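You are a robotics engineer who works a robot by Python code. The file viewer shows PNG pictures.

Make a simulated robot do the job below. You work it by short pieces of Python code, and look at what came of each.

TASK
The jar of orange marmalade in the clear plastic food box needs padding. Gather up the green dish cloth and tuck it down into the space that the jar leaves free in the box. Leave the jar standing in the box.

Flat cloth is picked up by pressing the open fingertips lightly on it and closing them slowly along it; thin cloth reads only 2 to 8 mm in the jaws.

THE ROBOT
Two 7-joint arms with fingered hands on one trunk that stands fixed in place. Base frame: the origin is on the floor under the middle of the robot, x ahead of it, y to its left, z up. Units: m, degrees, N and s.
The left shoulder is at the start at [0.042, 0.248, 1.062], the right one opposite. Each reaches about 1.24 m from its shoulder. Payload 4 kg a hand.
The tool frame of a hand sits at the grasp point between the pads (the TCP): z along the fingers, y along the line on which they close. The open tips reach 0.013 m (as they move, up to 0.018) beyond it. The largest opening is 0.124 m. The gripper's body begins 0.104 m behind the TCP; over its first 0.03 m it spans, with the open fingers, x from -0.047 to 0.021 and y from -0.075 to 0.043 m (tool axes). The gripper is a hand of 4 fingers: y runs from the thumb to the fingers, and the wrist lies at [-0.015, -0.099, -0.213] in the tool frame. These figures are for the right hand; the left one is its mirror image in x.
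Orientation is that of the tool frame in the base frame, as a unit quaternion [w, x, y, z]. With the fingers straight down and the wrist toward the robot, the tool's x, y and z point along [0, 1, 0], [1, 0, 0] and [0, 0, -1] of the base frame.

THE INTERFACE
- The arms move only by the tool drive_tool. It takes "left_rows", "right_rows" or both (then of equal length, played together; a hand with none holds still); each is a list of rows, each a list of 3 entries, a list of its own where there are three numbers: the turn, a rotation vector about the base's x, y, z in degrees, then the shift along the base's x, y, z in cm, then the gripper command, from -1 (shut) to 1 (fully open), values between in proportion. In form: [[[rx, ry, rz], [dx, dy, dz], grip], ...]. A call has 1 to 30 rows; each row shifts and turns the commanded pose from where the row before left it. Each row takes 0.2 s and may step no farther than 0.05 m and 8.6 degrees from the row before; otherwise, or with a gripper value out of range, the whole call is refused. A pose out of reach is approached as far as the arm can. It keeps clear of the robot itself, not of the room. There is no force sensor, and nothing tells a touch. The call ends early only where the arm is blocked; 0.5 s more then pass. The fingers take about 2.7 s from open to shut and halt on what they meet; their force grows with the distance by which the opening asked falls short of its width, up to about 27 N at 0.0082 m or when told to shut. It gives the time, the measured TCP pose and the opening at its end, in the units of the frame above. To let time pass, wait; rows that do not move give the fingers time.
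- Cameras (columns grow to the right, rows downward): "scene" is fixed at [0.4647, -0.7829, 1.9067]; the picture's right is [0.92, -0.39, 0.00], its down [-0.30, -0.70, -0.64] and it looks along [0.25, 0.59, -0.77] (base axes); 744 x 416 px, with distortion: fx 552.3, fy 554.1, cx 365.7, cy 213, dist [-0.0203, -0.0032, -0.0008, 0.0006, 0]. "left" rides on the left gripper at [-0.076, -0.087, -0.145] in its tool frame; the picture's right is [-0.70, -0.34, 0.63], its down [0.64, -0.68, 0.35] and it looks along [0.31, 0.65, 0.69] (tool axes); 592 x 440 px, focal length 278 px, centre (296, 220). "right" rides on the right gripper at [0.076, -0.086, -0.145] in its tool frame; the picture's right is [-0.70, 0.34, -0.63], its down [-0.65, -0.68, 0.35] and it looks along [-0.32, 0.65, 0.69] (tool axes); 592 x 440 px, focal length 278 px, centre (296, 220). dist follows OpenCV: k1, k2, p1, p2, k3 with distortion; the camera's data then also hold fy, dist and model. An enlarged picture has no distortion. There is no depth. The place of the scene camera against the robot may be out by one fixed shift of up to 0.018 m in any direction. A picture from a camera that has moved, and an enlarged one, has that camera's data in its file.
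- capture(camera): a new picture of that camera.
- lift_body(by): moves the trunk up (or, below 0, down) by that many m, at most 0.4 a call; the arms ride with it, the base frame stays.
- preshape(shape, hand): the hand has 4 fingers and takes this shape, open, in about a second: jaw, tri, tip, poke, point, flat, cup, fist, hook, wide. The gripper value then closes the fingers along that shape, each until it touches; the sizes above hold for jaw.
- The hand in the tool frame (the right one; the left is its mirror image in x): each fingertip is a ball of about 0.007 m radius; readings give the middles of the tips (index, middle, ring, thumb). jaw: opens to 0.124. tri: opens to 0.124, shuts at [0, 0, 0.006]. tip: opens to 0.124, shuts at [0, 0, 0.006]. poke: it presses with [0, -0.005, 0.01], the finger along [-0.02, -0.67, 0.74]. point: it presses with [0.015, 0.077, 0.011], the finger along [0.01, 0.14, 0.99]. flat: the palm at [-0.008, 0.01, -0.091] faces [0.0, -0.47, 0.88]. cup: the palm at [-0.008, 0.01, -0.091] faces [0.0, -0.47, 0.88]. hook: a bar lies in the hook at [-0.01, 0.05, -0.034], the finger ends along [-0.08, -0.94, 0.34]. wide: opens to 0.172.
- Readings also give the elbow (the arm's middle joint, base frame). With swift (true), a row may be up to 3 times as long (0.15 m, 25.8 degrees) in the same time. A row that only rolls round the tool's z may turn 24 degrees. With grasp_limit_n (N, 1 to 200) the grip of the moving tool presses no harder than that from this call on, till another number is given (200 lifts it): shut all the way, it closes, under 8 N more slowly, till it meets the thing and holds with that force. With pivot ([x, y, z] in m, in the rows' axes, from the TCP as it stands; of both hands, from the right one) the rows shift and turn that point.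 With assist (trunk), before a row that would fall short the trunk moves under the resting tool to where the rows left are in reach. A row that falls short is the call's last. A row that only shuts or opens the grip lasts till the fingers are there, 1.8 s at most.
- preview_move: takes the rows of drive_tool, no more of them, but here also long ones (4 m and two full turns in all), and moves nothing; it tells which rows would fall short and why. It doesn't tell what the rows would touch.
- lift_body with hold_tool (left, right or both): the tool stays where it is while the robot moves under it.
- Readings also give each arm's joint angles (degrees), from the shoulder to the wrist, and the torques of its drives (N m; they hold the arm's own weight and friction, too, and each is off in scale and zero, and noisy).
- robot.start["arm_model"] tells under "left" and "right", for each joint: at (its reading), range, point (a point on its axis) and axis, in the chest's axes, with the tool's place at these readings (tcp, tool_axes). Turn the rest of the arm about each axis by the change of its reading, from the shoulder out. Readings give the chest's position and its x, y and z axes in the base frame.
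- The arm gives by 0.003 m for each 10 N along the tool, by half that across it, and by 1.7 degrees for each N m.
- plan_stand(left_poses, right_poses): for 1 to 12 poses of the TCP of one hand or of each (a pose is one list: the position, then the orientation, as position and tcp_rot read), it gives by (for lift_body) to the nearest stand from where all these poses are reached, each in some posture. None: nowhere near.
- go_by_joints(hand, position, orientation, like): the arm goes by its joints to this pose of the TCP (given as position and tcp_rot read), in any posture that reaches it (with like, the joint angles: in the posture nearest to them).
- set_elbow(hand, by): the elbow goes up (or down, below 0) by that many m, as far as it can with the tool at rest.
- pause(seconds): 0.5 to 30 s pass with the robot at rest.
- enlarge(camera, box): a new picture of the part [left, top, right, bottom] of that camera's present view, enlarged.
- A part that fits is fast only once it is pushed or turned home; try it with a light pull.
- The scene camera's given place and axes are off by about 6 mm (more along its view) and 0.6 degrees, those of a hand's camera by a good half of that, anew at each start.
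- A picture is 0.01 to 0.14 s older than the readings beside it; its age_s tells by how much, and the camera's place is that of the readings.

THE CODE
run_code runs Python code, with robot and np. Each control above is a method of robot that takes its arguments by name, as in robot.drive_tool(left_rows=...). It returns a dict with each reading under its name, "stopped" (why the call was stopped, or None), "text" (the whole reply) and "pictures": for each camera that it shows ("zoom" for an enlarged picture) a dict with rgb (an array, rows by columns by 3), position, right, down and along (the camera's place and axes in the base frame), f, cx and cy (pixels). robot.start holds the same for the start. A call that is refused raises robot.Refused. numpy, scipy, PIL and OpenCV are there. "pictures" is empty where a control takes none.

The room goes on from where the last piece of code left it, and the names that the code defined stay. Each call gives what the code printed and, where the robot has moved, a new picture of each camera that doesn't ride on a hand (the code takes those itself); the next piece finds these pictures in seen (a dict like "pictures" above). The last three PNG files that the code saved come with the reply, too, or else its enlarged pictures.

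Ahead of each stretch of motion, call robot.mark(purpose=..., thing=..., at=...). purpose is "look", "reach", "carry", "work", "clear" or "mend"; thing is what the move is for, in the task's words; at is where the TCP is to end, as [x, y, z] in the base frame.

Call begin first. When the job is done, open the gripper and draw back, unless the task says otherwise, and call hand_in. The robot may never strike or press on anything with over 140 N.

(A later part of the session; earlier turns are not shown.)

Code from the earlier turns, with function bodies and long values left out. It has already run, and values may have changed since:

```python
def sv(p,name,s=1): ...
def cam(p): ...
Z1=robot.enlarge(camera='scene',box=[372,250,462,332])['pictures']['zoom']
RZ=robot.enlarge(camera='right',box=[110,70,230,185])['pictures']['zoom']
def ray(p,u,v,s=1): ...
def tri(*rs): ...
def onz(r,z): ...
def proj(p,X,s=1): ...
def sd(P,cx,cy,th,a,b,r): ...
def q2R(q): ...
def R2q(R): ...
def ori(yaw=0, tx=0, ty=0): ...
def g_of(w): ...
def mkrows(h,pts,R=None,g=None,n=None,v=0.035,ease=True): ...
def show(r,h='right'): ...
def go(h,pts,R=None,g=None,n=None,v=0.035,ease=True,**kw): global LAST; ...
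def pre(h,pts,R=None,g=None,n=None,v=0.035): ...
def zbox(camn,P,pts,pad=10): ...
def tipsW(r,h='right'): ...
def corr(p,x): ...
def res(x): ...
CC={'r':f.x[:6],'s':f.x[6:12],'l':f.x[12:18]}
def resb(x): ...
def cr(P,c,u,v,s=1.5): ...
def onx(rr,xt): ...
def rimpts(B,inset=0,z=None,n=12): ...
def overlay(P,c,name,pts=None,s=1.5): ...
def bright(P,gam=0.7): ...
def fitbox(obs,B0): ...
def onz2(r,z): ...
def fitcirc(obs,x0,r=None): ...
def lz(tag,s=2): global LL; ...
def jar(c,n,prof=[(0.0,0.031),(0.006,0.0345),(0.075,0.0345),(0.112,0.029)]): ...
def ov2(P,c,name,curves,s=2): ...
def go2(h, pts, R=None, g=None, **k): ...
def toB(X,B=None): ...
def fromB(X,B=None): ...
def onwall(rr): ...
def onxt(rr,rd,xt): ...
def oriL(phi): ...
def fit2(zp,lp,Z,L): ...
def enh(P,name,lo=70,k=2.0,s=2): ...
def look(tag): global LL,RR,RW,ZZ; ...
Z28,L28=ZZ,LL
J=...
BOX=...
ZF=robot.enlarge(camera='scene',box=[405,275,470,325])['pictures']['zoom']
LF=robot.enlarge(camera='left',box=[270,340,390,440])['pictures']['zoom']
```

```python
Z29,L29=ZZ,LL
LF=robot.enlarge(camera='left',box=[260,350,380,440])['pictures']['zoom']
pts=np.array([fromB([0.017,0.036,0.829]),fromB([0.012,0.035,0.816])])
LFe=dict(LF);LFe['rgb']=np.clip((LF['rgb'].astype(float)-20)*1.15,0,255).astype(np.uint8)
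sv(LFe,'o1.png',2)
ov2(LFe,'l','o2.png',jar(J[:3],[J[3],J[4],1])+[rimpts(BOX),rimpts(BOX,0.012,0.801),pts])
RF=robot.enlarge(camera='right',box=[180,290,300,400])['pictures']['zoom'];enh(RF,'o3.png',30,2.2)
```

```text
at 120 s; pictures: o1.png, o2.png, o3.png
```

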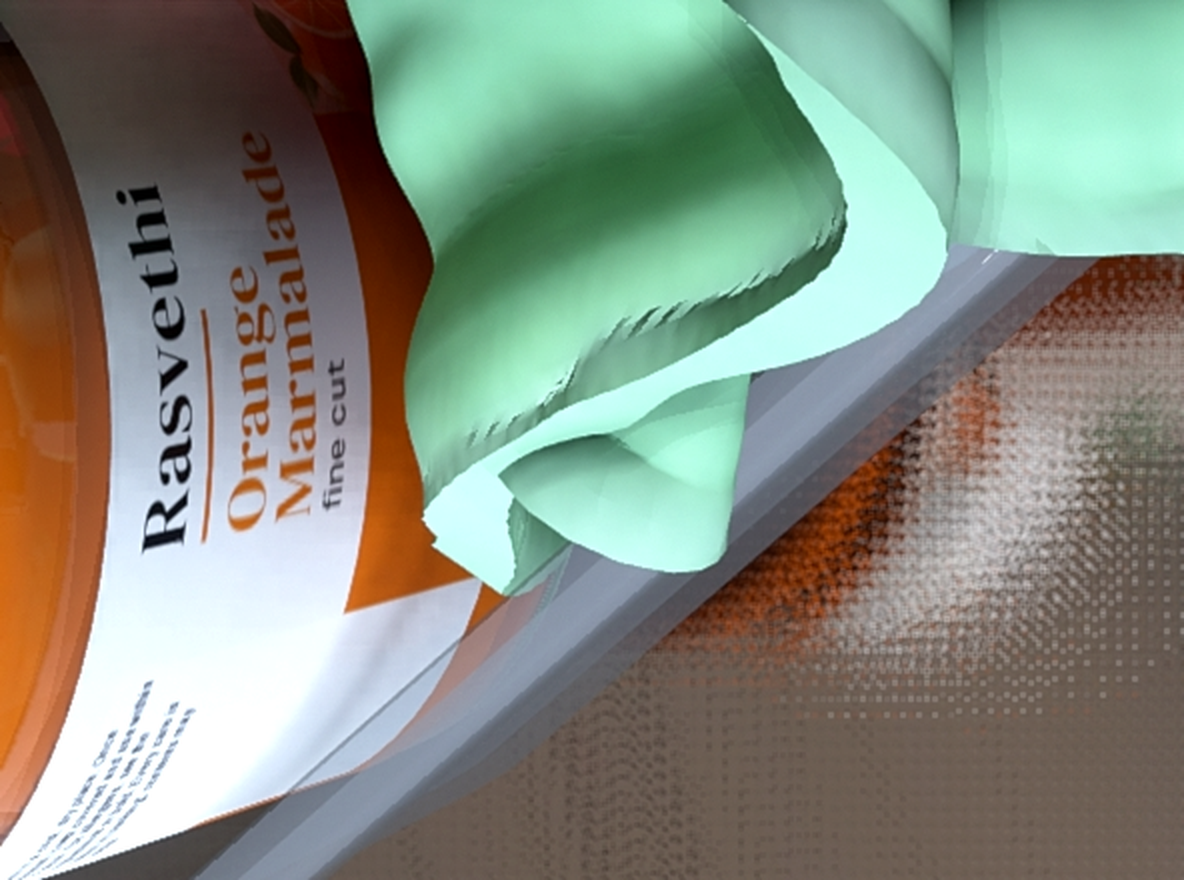

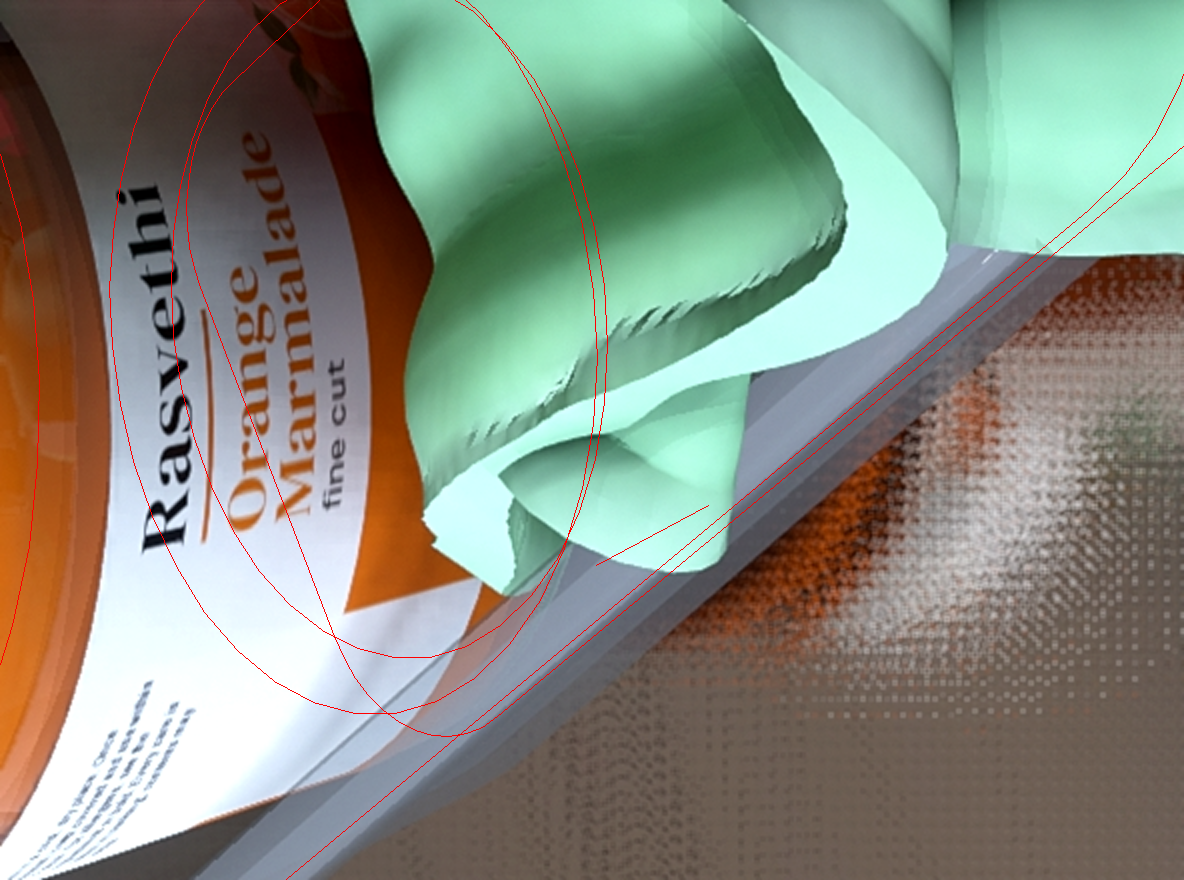

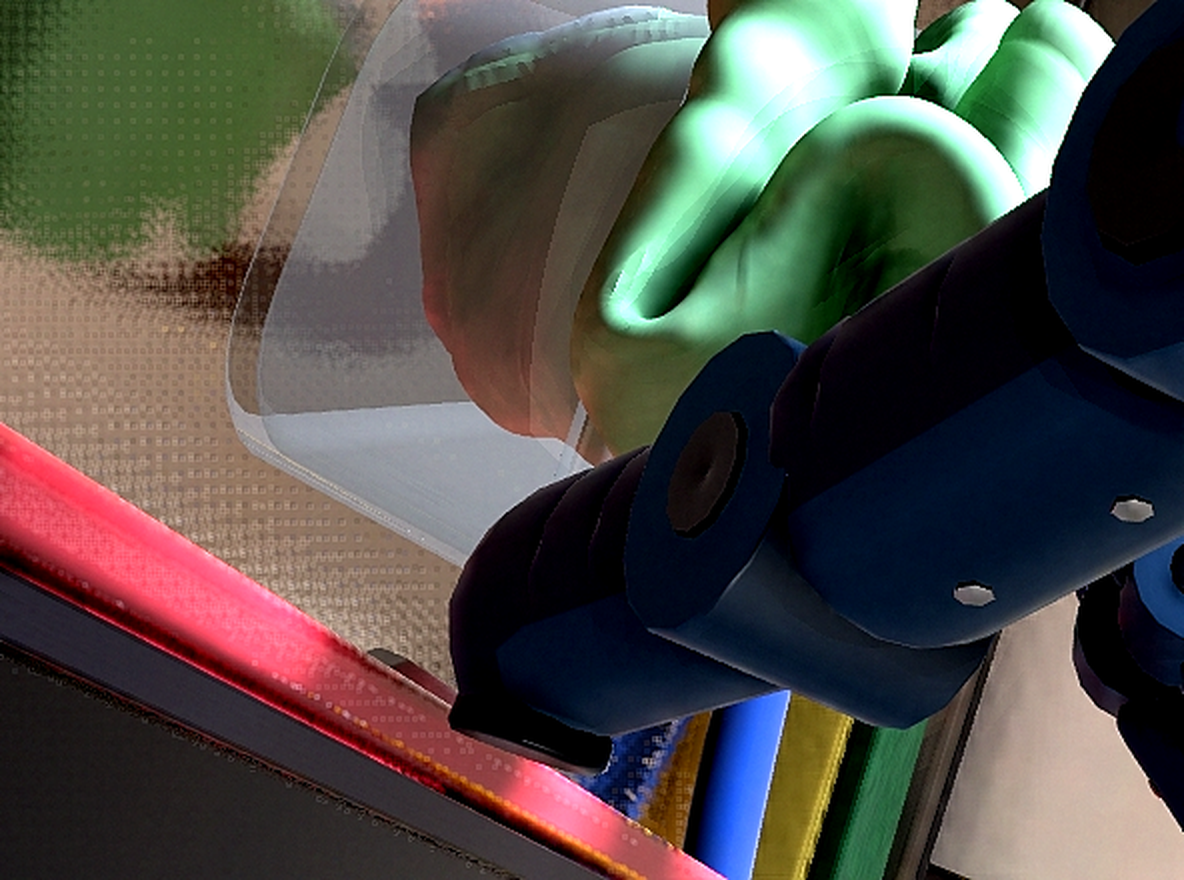

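```python
def onjar(rr,c,n,rad=0.0345):
    o,d=rr;n=np.array(n,float);n/=np.linalg.norm(n);a=(o-c)-((o-c)@n)*n;b=d-(d@n)*n
    t=np.roots([b@b,2*a@b,a@a-rad**2]).real.min();X=o+t*d-c;h=X@n;v=X-h*n
    return round(np.degrees(np.arctan2(v[1],v[0])),1),round(h+0.112,4)
c0=np.array([0.8575,-0.2204,0.916])
print('start exp end',onjar(cr(RZ,'r',524,433),c0,[0,0,1]),'orange',onjar(cr(RZ,'r',479,396),c0,[0,0,1]),'scene: orange',onjar(cr(Z1,'s',583,385),c0,[0,0,1]),'text start',onjar(cr(Z1,'s',680,358),c0,[0,0,1]),'box 0')
J=fitcirc([(Z29,'s',[(720,74),(823,158),(750,222),(660,95),(800,103),(803,205),(695,212),(637,140),(655,187)]),(L29,'l',[(x*.75,y*.75) for x,y in [(170,582),(208,615),(228,720),(90,770),(105,660),(135,603),(210,830),(105,870)]])],[.88,-.22,.923,0,0,.029]);print(toB(J[:3]))
n=[J[3],J[4],1]
print('now exp end',onjar(cr(Z29,'s',683,413),J[:3],n),'orange',onjar(cr(Z29,'s',633,378),J[:3],n),'text start',onjar(cr(Z29,'s',734,338),J[:3],n),'box',np.degrees(BOX[2]))
Zj=robot.enlarge(camera='scene',box=[418,252,470,318])['pictures']['zoom'];sv(bright(Zj,0.7),'o1.png',2)
sv(bright(Z1,0.7),'o2.png',2)
```

```text
start exp end (np.float64(-129.0), np.float64(0.0159)) orange (np.float64(-161.1), np.float64(0.0282)) scene: orange (np.float64(-166.3), np.float64(0.0209)) text start (np.float64(-118.7), np.float64(0.0584)) box 0
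[ 8.813e-01 -2.257e-01  9.259e-01  7.160e-02 -6.000e-04  2.880e-02] 0.0019
[ 4.79758622e-02 -4.29156018e-04  9.25863093e-01]
now exp end (np.float64(-115.9), np.float64(0.0126)) orange (np.float64(-146.9), np.float64(0.0231)) text start (np.float64(-100.8), np.float64(0.0558)) box 14.32780814780073
at 120 s; pictures: o1.png, o2.png
```

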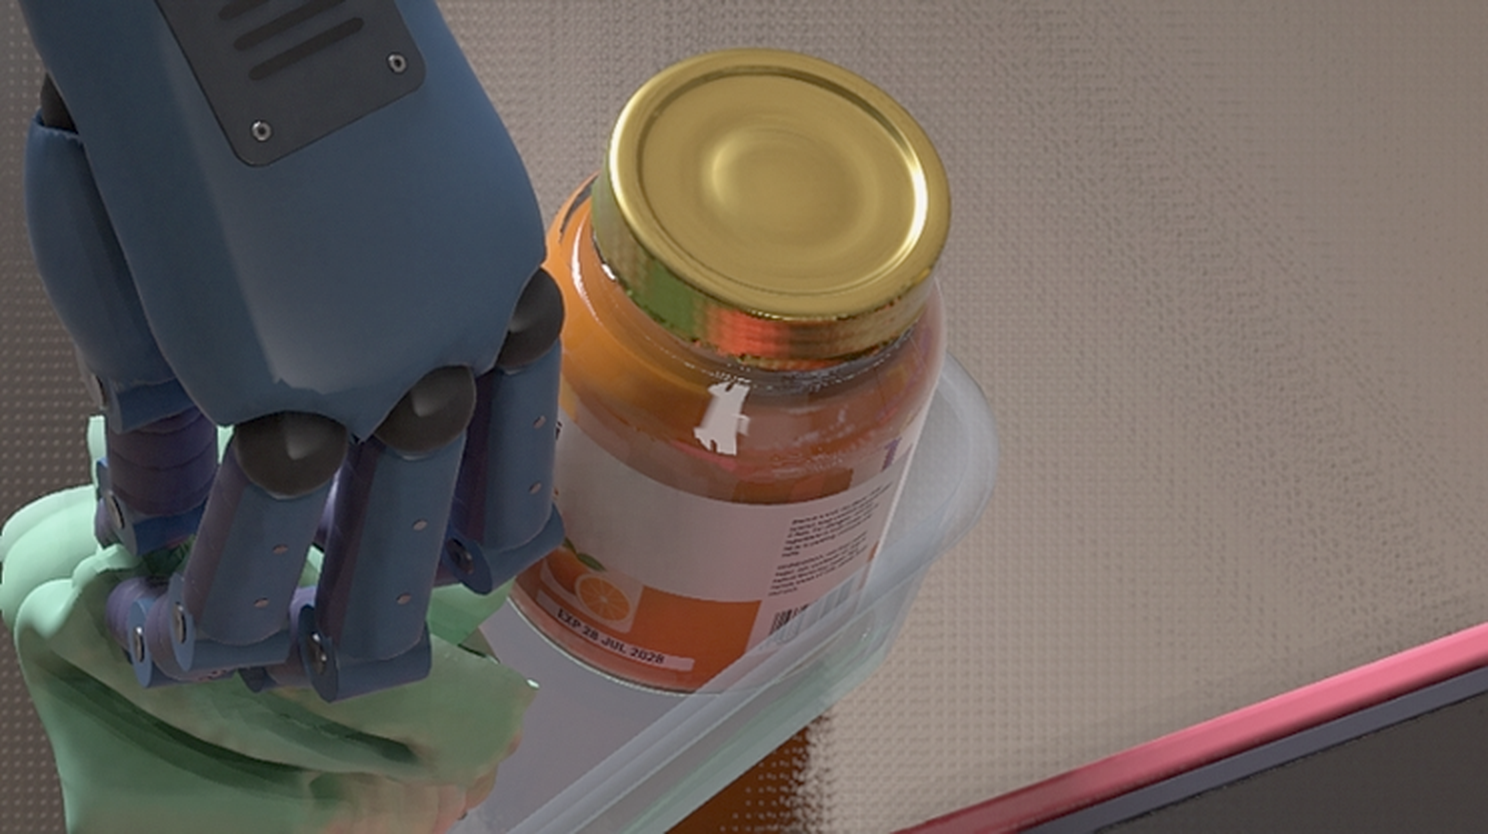

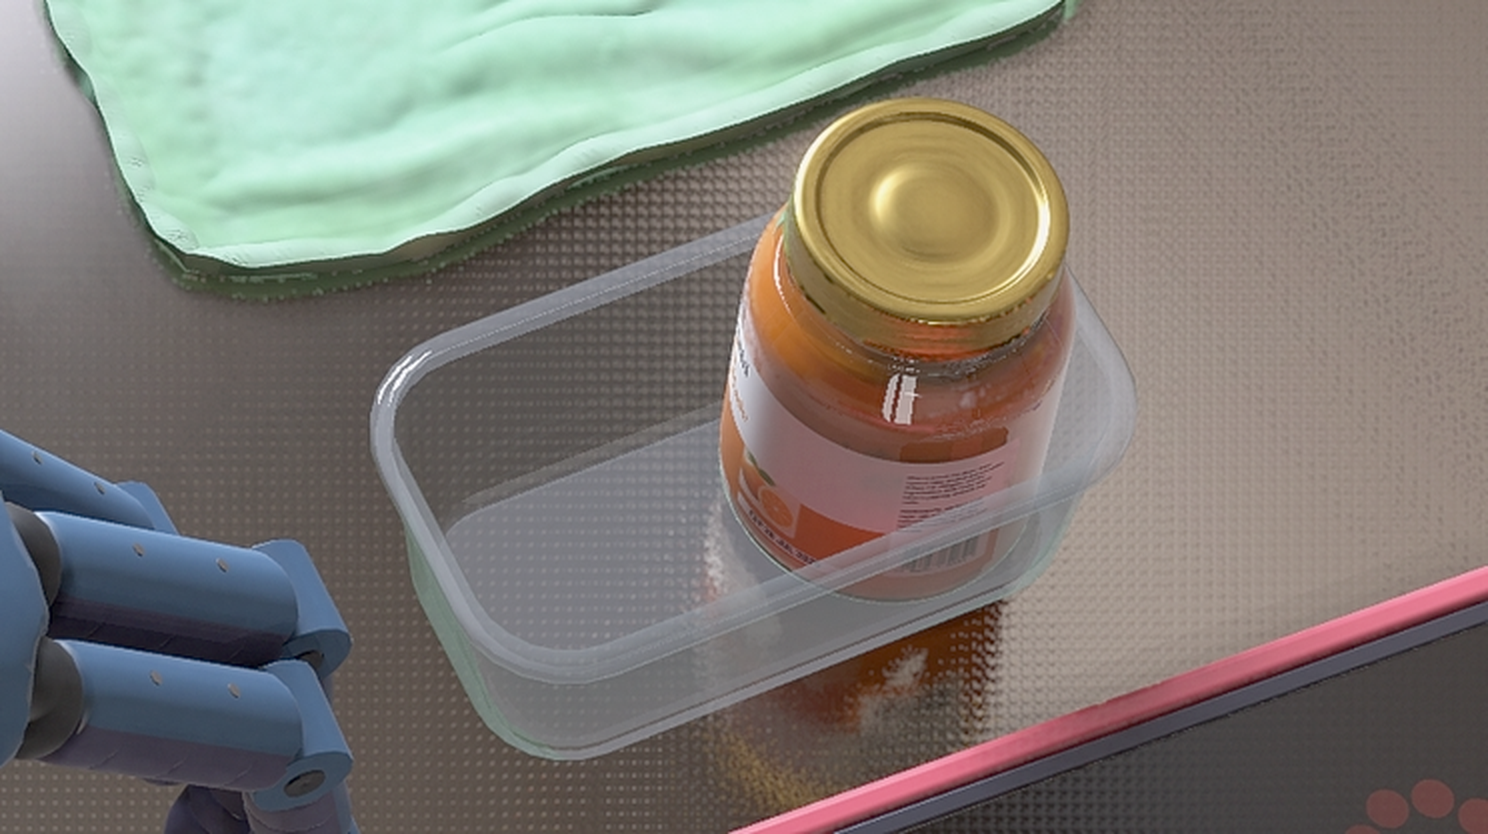

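```python
robot.mark(purpose='mend',thing='green dish cloth',at=fromB([-0.04,0.0,0.985]).round(3).tolist())
r=go('left',[fromB([-0.055,0.0,0.955]),fromB([-0.04,0.0,0.985])],v=0.012)
def look(tag,lb=[150,190,490,440]):
    global RR,ZZ,LL,RW
    ZZ=robot.enlarge(camera='scene',box=[362,235,472,335])['pictures']['zoom']; ov2(bright(ZZ,0.8),'s',f'z{tag}.png',[rimpts(BOX)],1.5)
    RW=robot.capture(camera='right')['pictures']['right']
    RR=robot.enlarge(camera='right',box=[170,240,450,440])['pictures']['zoom'];sv(bright(RR,0.8),f'r{tag}.png',1.5)
    LL=robot.enlarge(camera='left',box=lb)['pictures']['zoom']; sv(LL,f'l{tag}.png',2)
look(30)
```

```text
left t 121.8 stopped None pos [0.7957, -0.2468, 0.9857] cmd [ 0.7959 -0.2471  0.985 ] rot err [0.1 0.2 0.1] w 0.0009
  tips [[-0.0087, 0.001, 0.0056], [0.0071, -0.0006, 0.0058], [0.025, -0.0001, -0.0002], [-0.0001, -0.0155, 0.0067]]
  q [98.6, 4.9, -71.7, 70.8, 94.6, -71.6, -17.9] tau [50.13, -1.52, 18.78, 2.69, 0.05, 0.97, -0.09] elbow [0.5629, 0.257, 1.0717]
at 122 s; pictures: scene, z30.png, r30.png, l30.png
```

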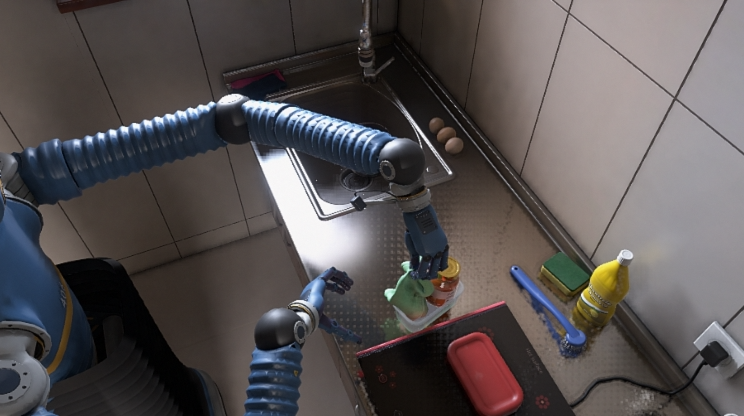

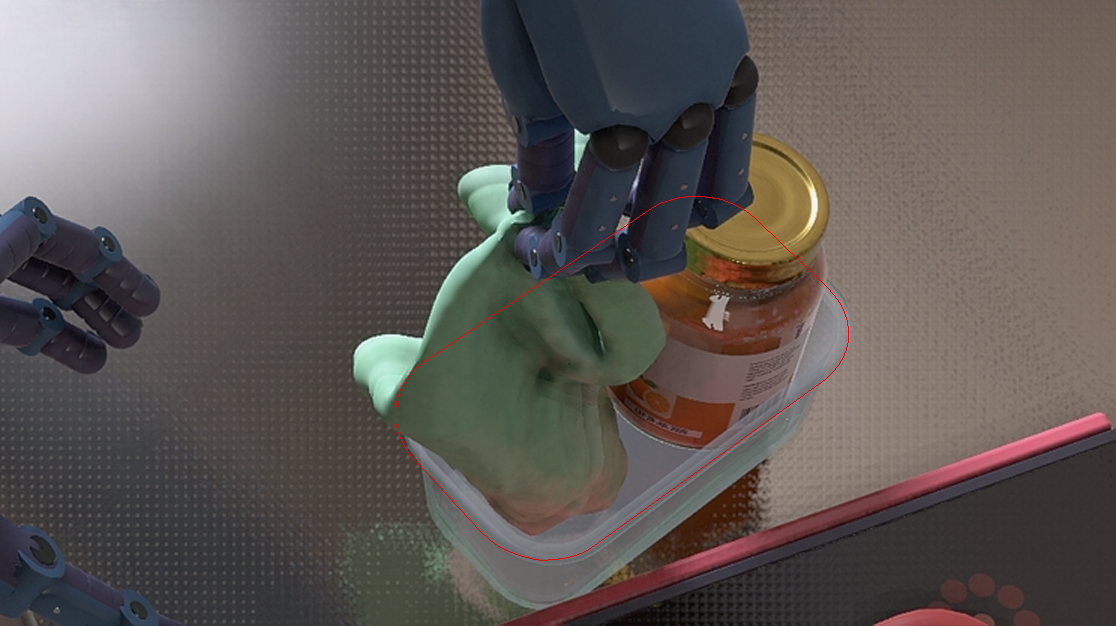

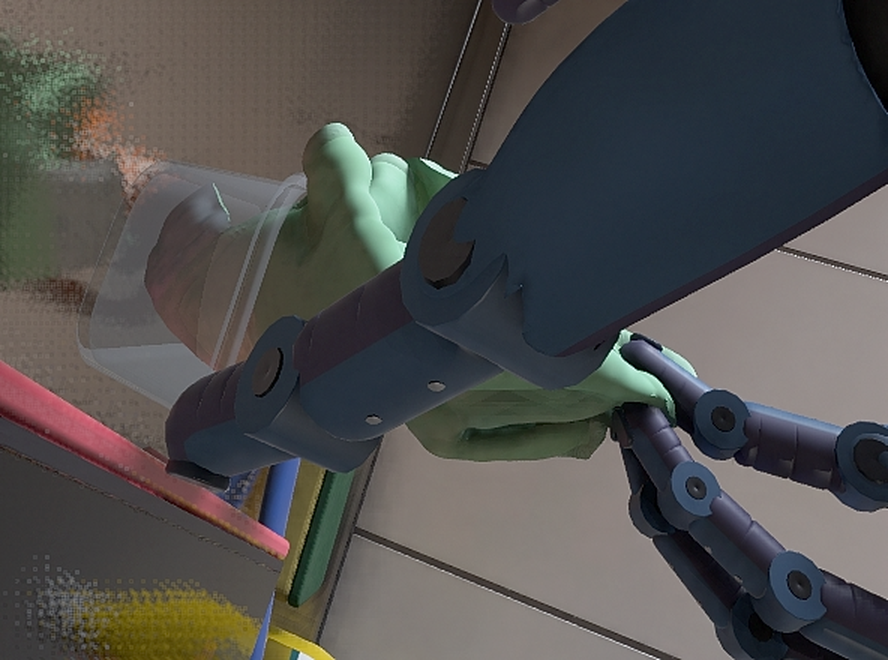

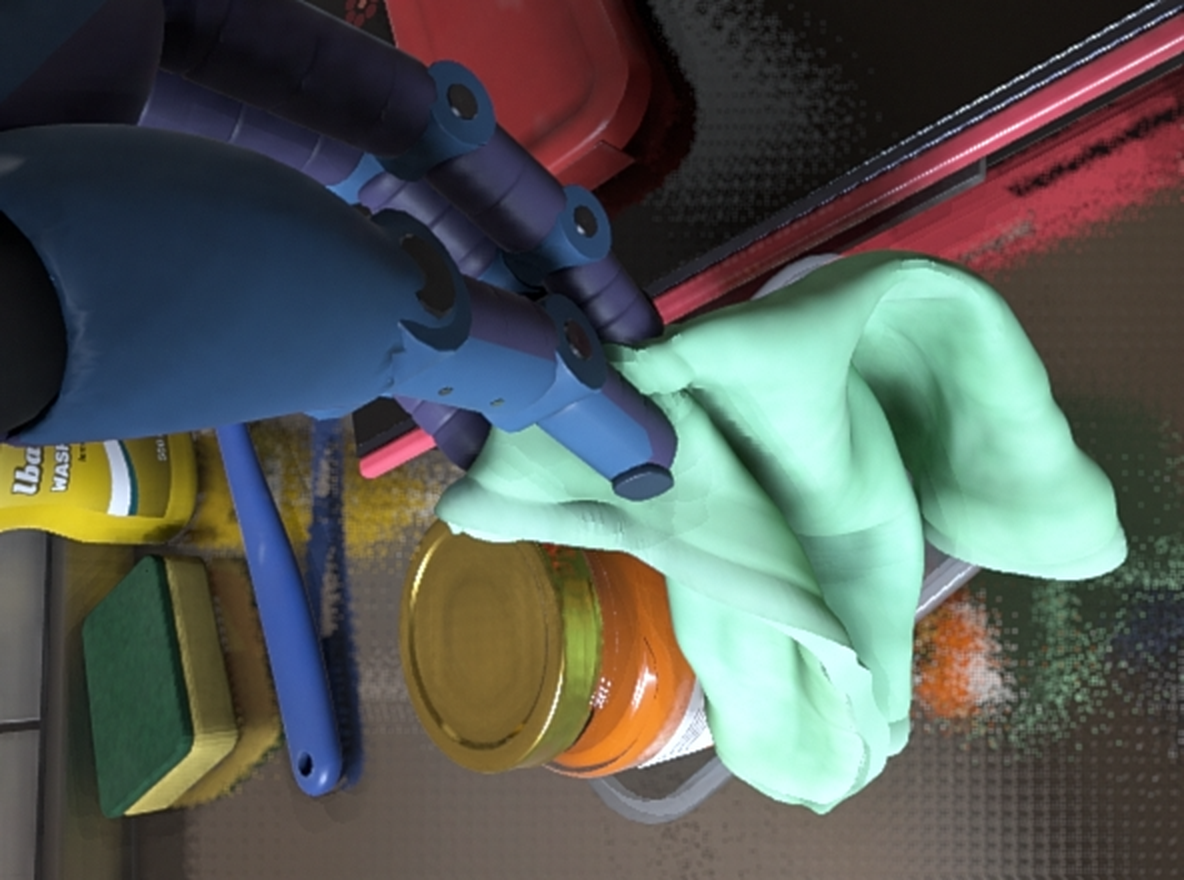

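```python
Z30,L30,R30=ZZ,LL,RR
J=fitcirc([(Z30,'s',[(760,134),(830,205),(762,265),(808,155),(812,247),(710,255)]),(L30,'l',[(x*.75,y*.75) for x,y in [(402,630),(418,555),(485,771),(430,730),(565,620),(548,715),(560,570)]])],[.88,-.22,.923,0,0,.029]);print(toB(J[:3]))
for n,o in {'B end':[(Z30,'s',358,355,1.5),(L30,'l',1120,555,2),(R30,'r',335,128,1.5)],'flute':[(Z30,'s',462,185,1.5),(L30,'l',900,745,2)],'flute b':[(Z30,'s',462,185,1.5),(R30,'r',390,158,1.5)],'flute c':[(L30,'l',900,745,2),(R30,'r',390,158,1.5)],'cornerA':[(L30,'l',820,808,2),(R30,'r',425,160,1.5)],'B elbow':[(Z30,'s',400,410,1.5),(L30,'l',915,255,2)],'near corner A':[(Z30,'s',640,370,1.5),(R30,'r',435,450,1.5)]}.items():
    X,e=tri(*[cr(*a) for a in o]);print(n,X,toB(X).round(3),e)
RF=robot.enlarge(camera='right',box=[185,270,310,390])['pictures']['zoom'];enh(RF,'o3.png',30,2.2)
ZF=robot.enlarge(camera='scene',box=[395,270,470,330])['pictures']['zoom'];enh(ZF,'o2.png',30,1.9)
```

```text
[ 0.8824 -0.2254  0.9231  0.0623 -0.0117  0.029 ] 0.0013
[ 4.91620231e-02 -4.16984837e-04  9.23072674e-01]
B end [ 0.7486 -0.1977  0.8664] [-0.074  0.06   0.866] [0.0014, 0.0015, 0.001]
flute [ 0.7963 -0.1762  0.9123] [-0.022  0.069  0.912] [0.0011, 0.0011]
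flute b [ 0.8102 -0.168   0.878 ] [-0.007  0.073  0.878] [0.0114, 0.0114]
flute c [ 0.811  -0.1775  0.8731] [-0.008  0.064  0.873] [0.001, 0.001]
cornerA [ 0.8293 -0.1692  0.8837] [0.012 0.067 0.884] [0.0012, 0.0012]
B elbow [ 0.7405 -0.2549  0.9215] [-0.096  0.006  0.922] [0.0039, 0.0039]
near corner A [ 0.8169 -0.2712  0.9209] [-0.026 -0.029  0.921] [0.0007, 0.0007]
at 122 s; pictures: o3.png, o2.png
```

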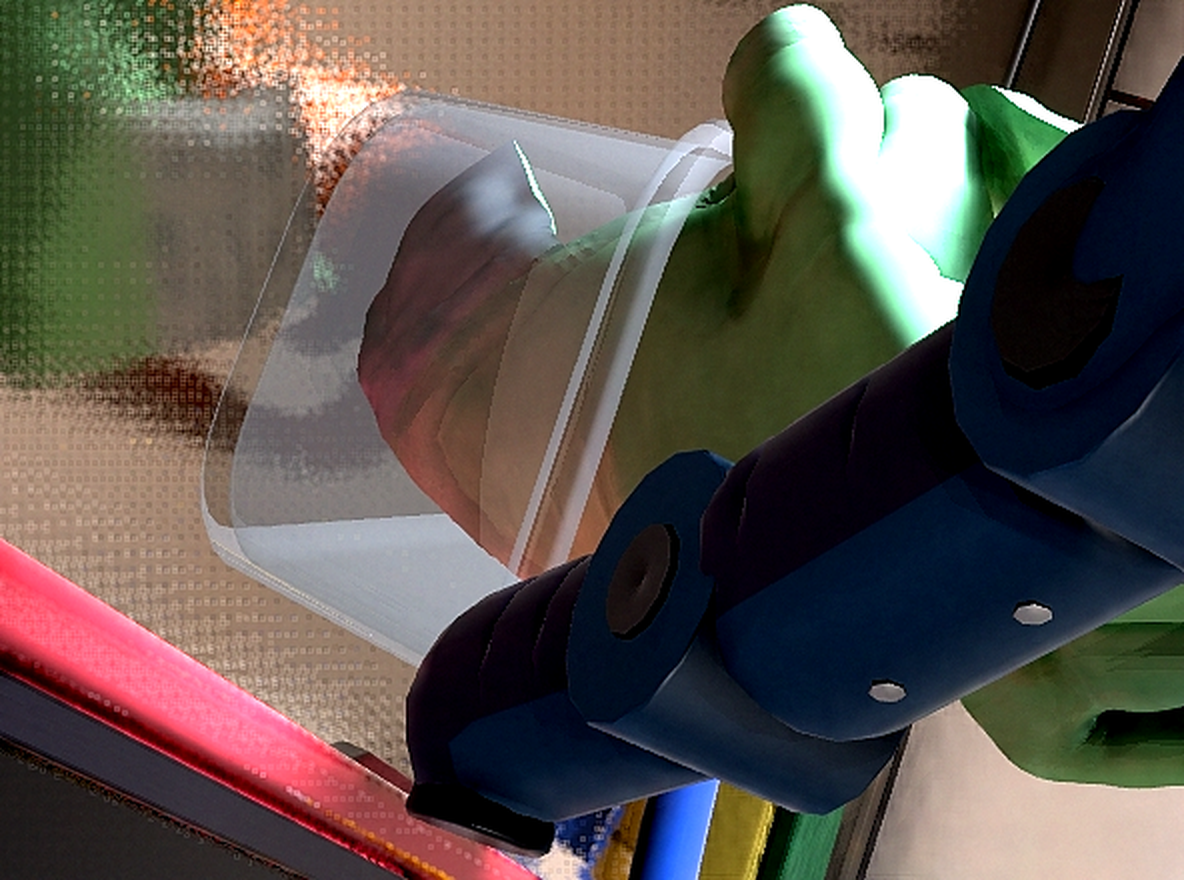

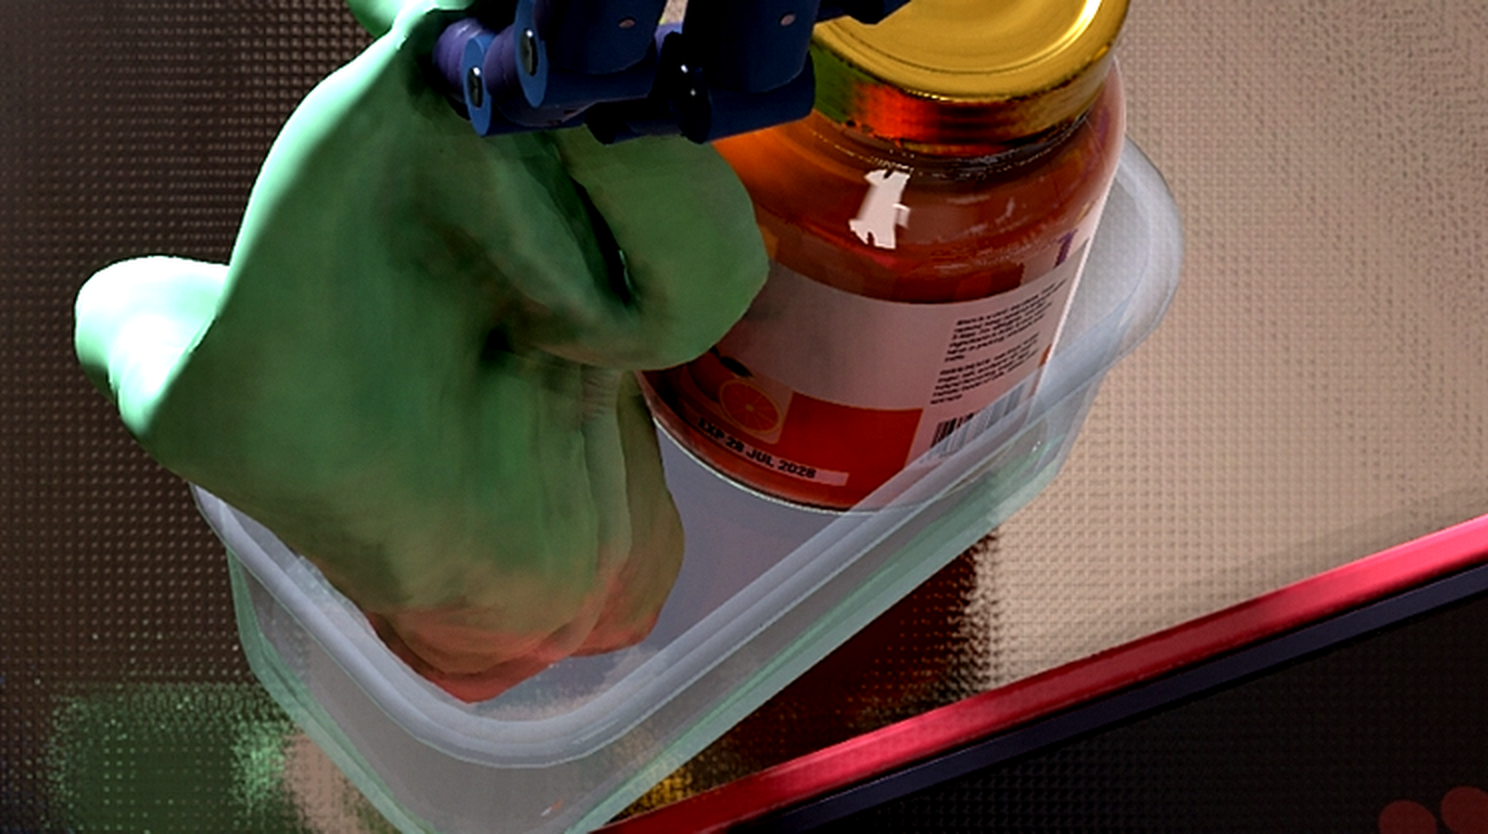

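```python
robot.mark(purpose='carry',thing='green dish cloth',at=fromB([-0.04,-0.005,0.885]).round(3).tolist())
r=go('left',[fromB([-0.042,-0.025,0.995]),fromB([-0.04,-0.056,0.99])],v=0.012)
look(31,[170,200,510,440])
```

```text
left t 123.9 stopped None pos [0.8094, -0.3017, 0.9922] cmd [ 0.8098 -0.3013  0.99  ] rot err [0.1 0.2 0.1] w 0.0009
  tips [[-0.0087, 0.001, 0.0056], [0.0071, -0.0006, 0.0058], [0.025, -0.0001, -0.0002], [-0.0001, -0.0155, 0.0067]]
  q [101.7, -1.3, -75.2, 61.5, 98.0, -69.3, -20.6] tau [50.11, 0.65, 16.18, 2.04, -0.05, 1.13, -0.15] elbow [0.5589, 0.2017, 1.0949]
at 124 s; pictures: scene, z31.png, r31.png, l31.png
```

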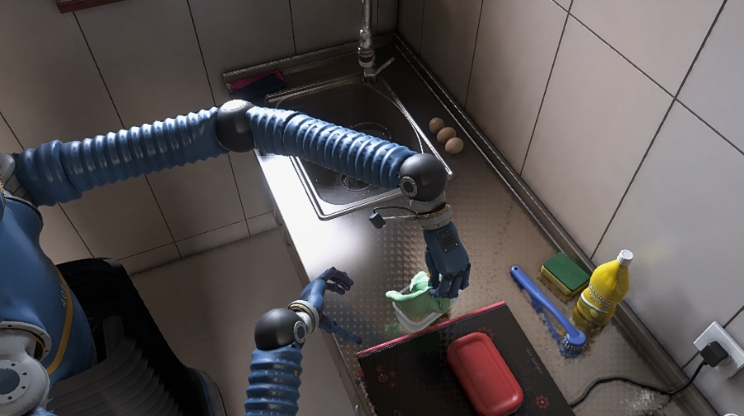

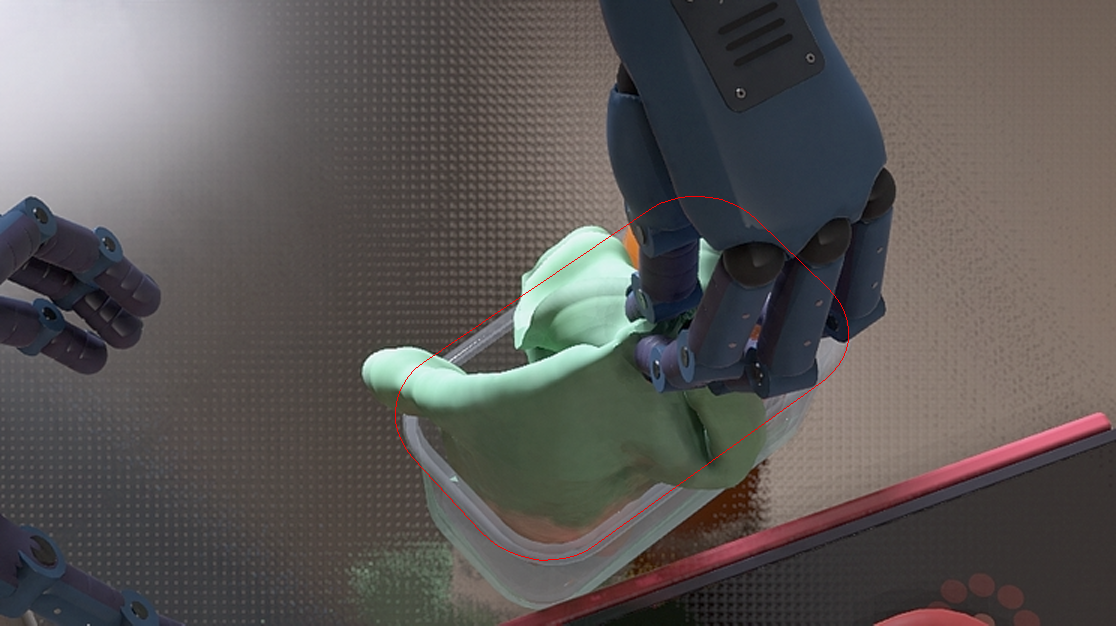

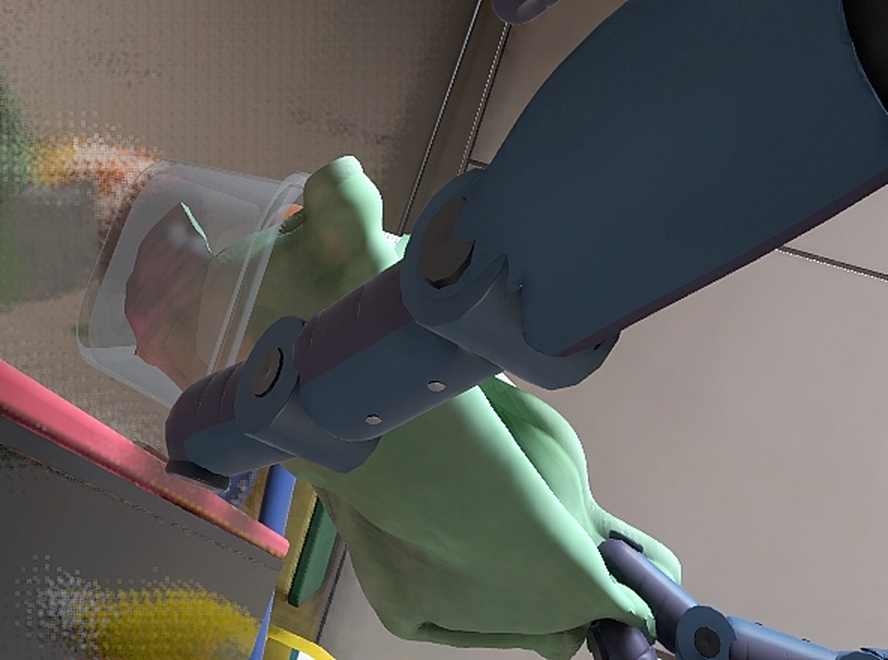

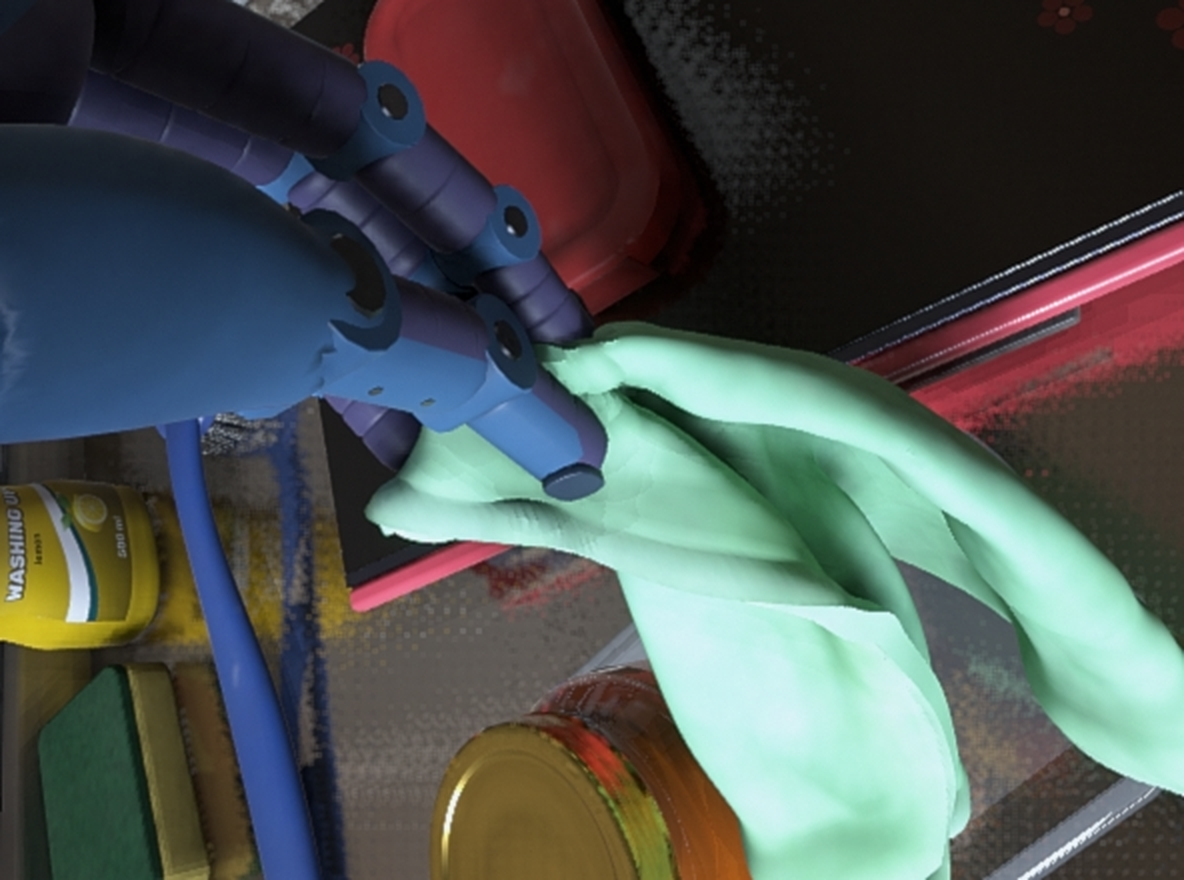

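```python
r=go('left',[fromB([-0.03,-0.055,0.958]),fromB([-0.028,-0.025,0.948]),fromB([-0.034,0.004,0.935])],R=ori(-90+14),v=0.012)
look(32,[170,200,510,440])
```

```text
left t 127.1 stopped None pos [0.8009, -0.2417, 0.937] cmd [ 0.8008 -0.2417  0.935 ] rot err [ 0.2  0.1 -0.1] w 0.0009
  tips [[-0.0087, 0.001, 0.0056], [0.0071, 0.0014, 0.0053], [0.025, -0.0001, -0.0002], [-0.0001, -0.0155, 0.0067]]
  q [100.3, 7.6, -80.6, 73.9, 95.1, -63.0, -10.8] tau [49.98, -1.76, 18.36, 1.24, -0.21, 1.02, -0.26] elbow [0.5636, 0.2834, 1.0784]
at 127 s; pictures: scene, z32.png, r32.png, l32.png
```

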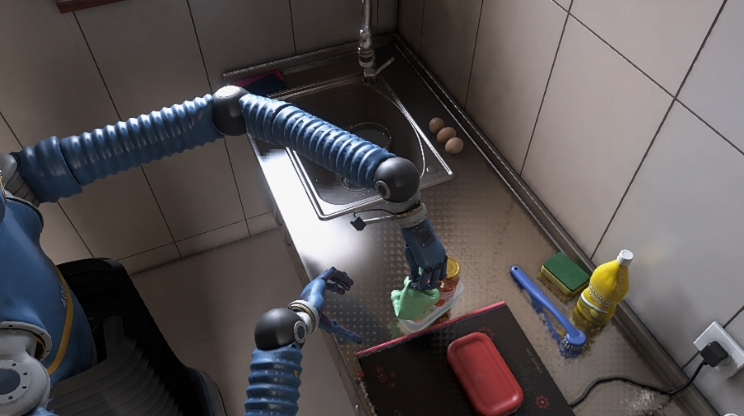

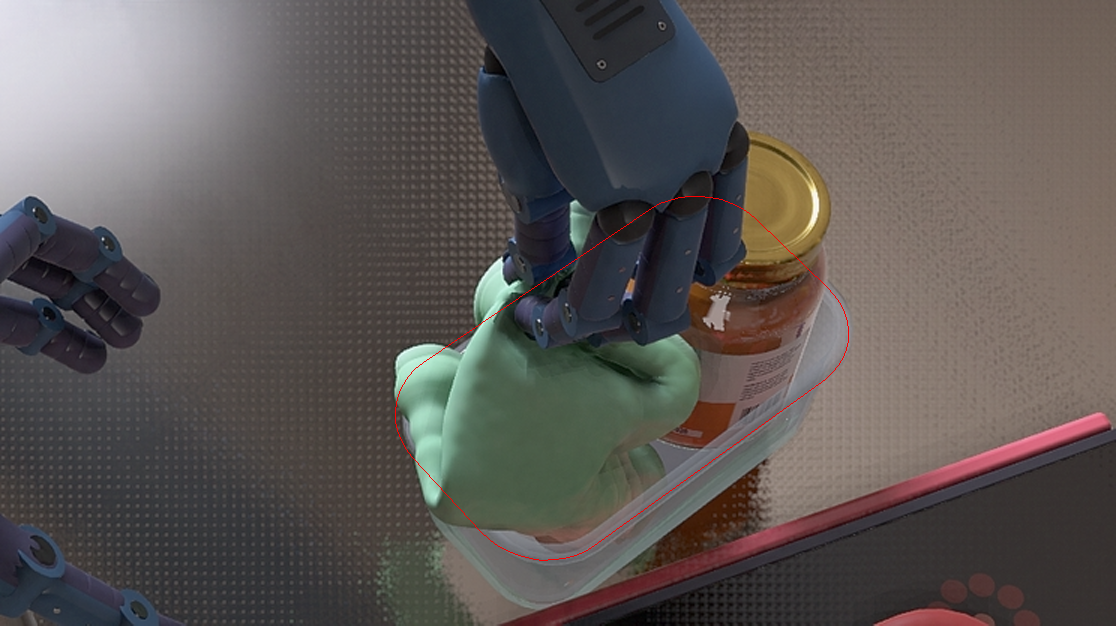

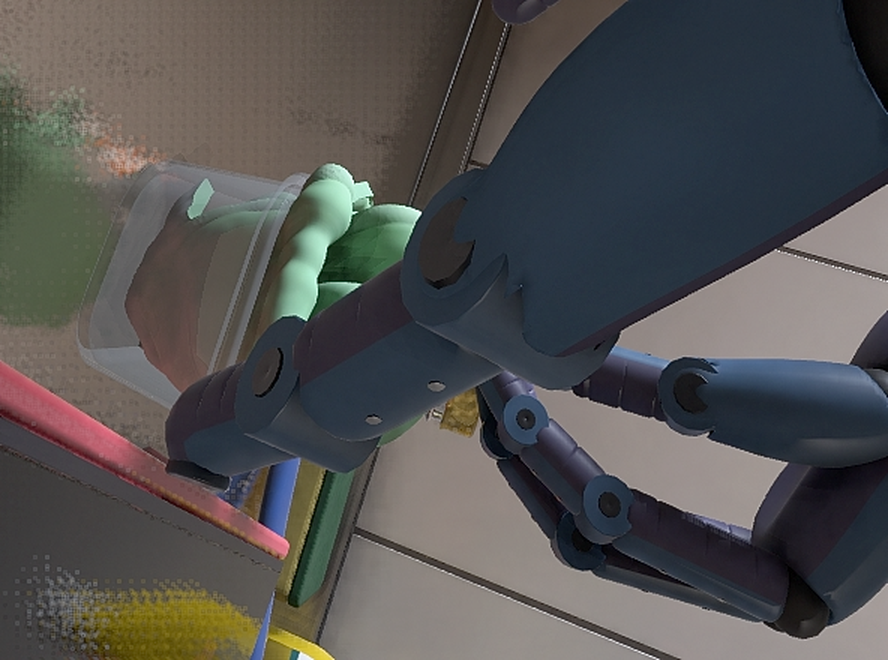

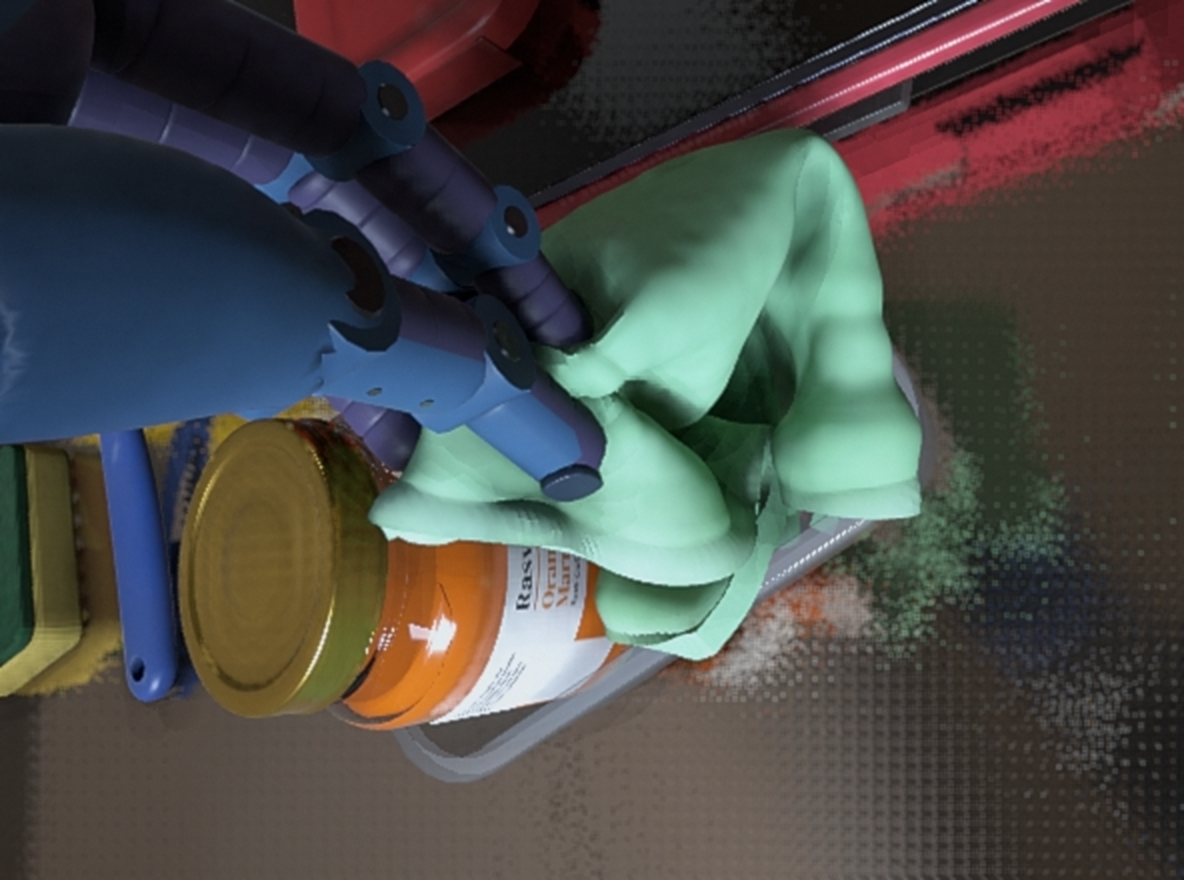

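```python
r=go('left',[fromB([-0.036,0.002,0.90]),fromB([-0.037,0.002,0.868])],v=0.012)
look(33,[170,200,510,440])
```

```text
left t 129.1 stopped None pos [0.7996, -0.2454, 0.8703] cmd [ 0.7984 -0.2444  0.868 ] rot err [ 0.2  0.1 -0.1] w 0.0009
  tips [[-0.0087, 0.001, 0.0056], [0.0071, 0.0014, 0.0053], [0.025, -0.0001, -0.0002], [-0.0001, -0.0155, 0.0067]]
  q [96.1, 7.8, -82.5, 74.8, 92.0, -59.6, -11.0] tau [48.65, -3.47, 17.98, 0.85, -0.02, 1.07, 0.01] elbow [0.5643, 0.2813, 1.0417]
at 129 s; pictures: scene, z33.png, r33.png, l33.png
```

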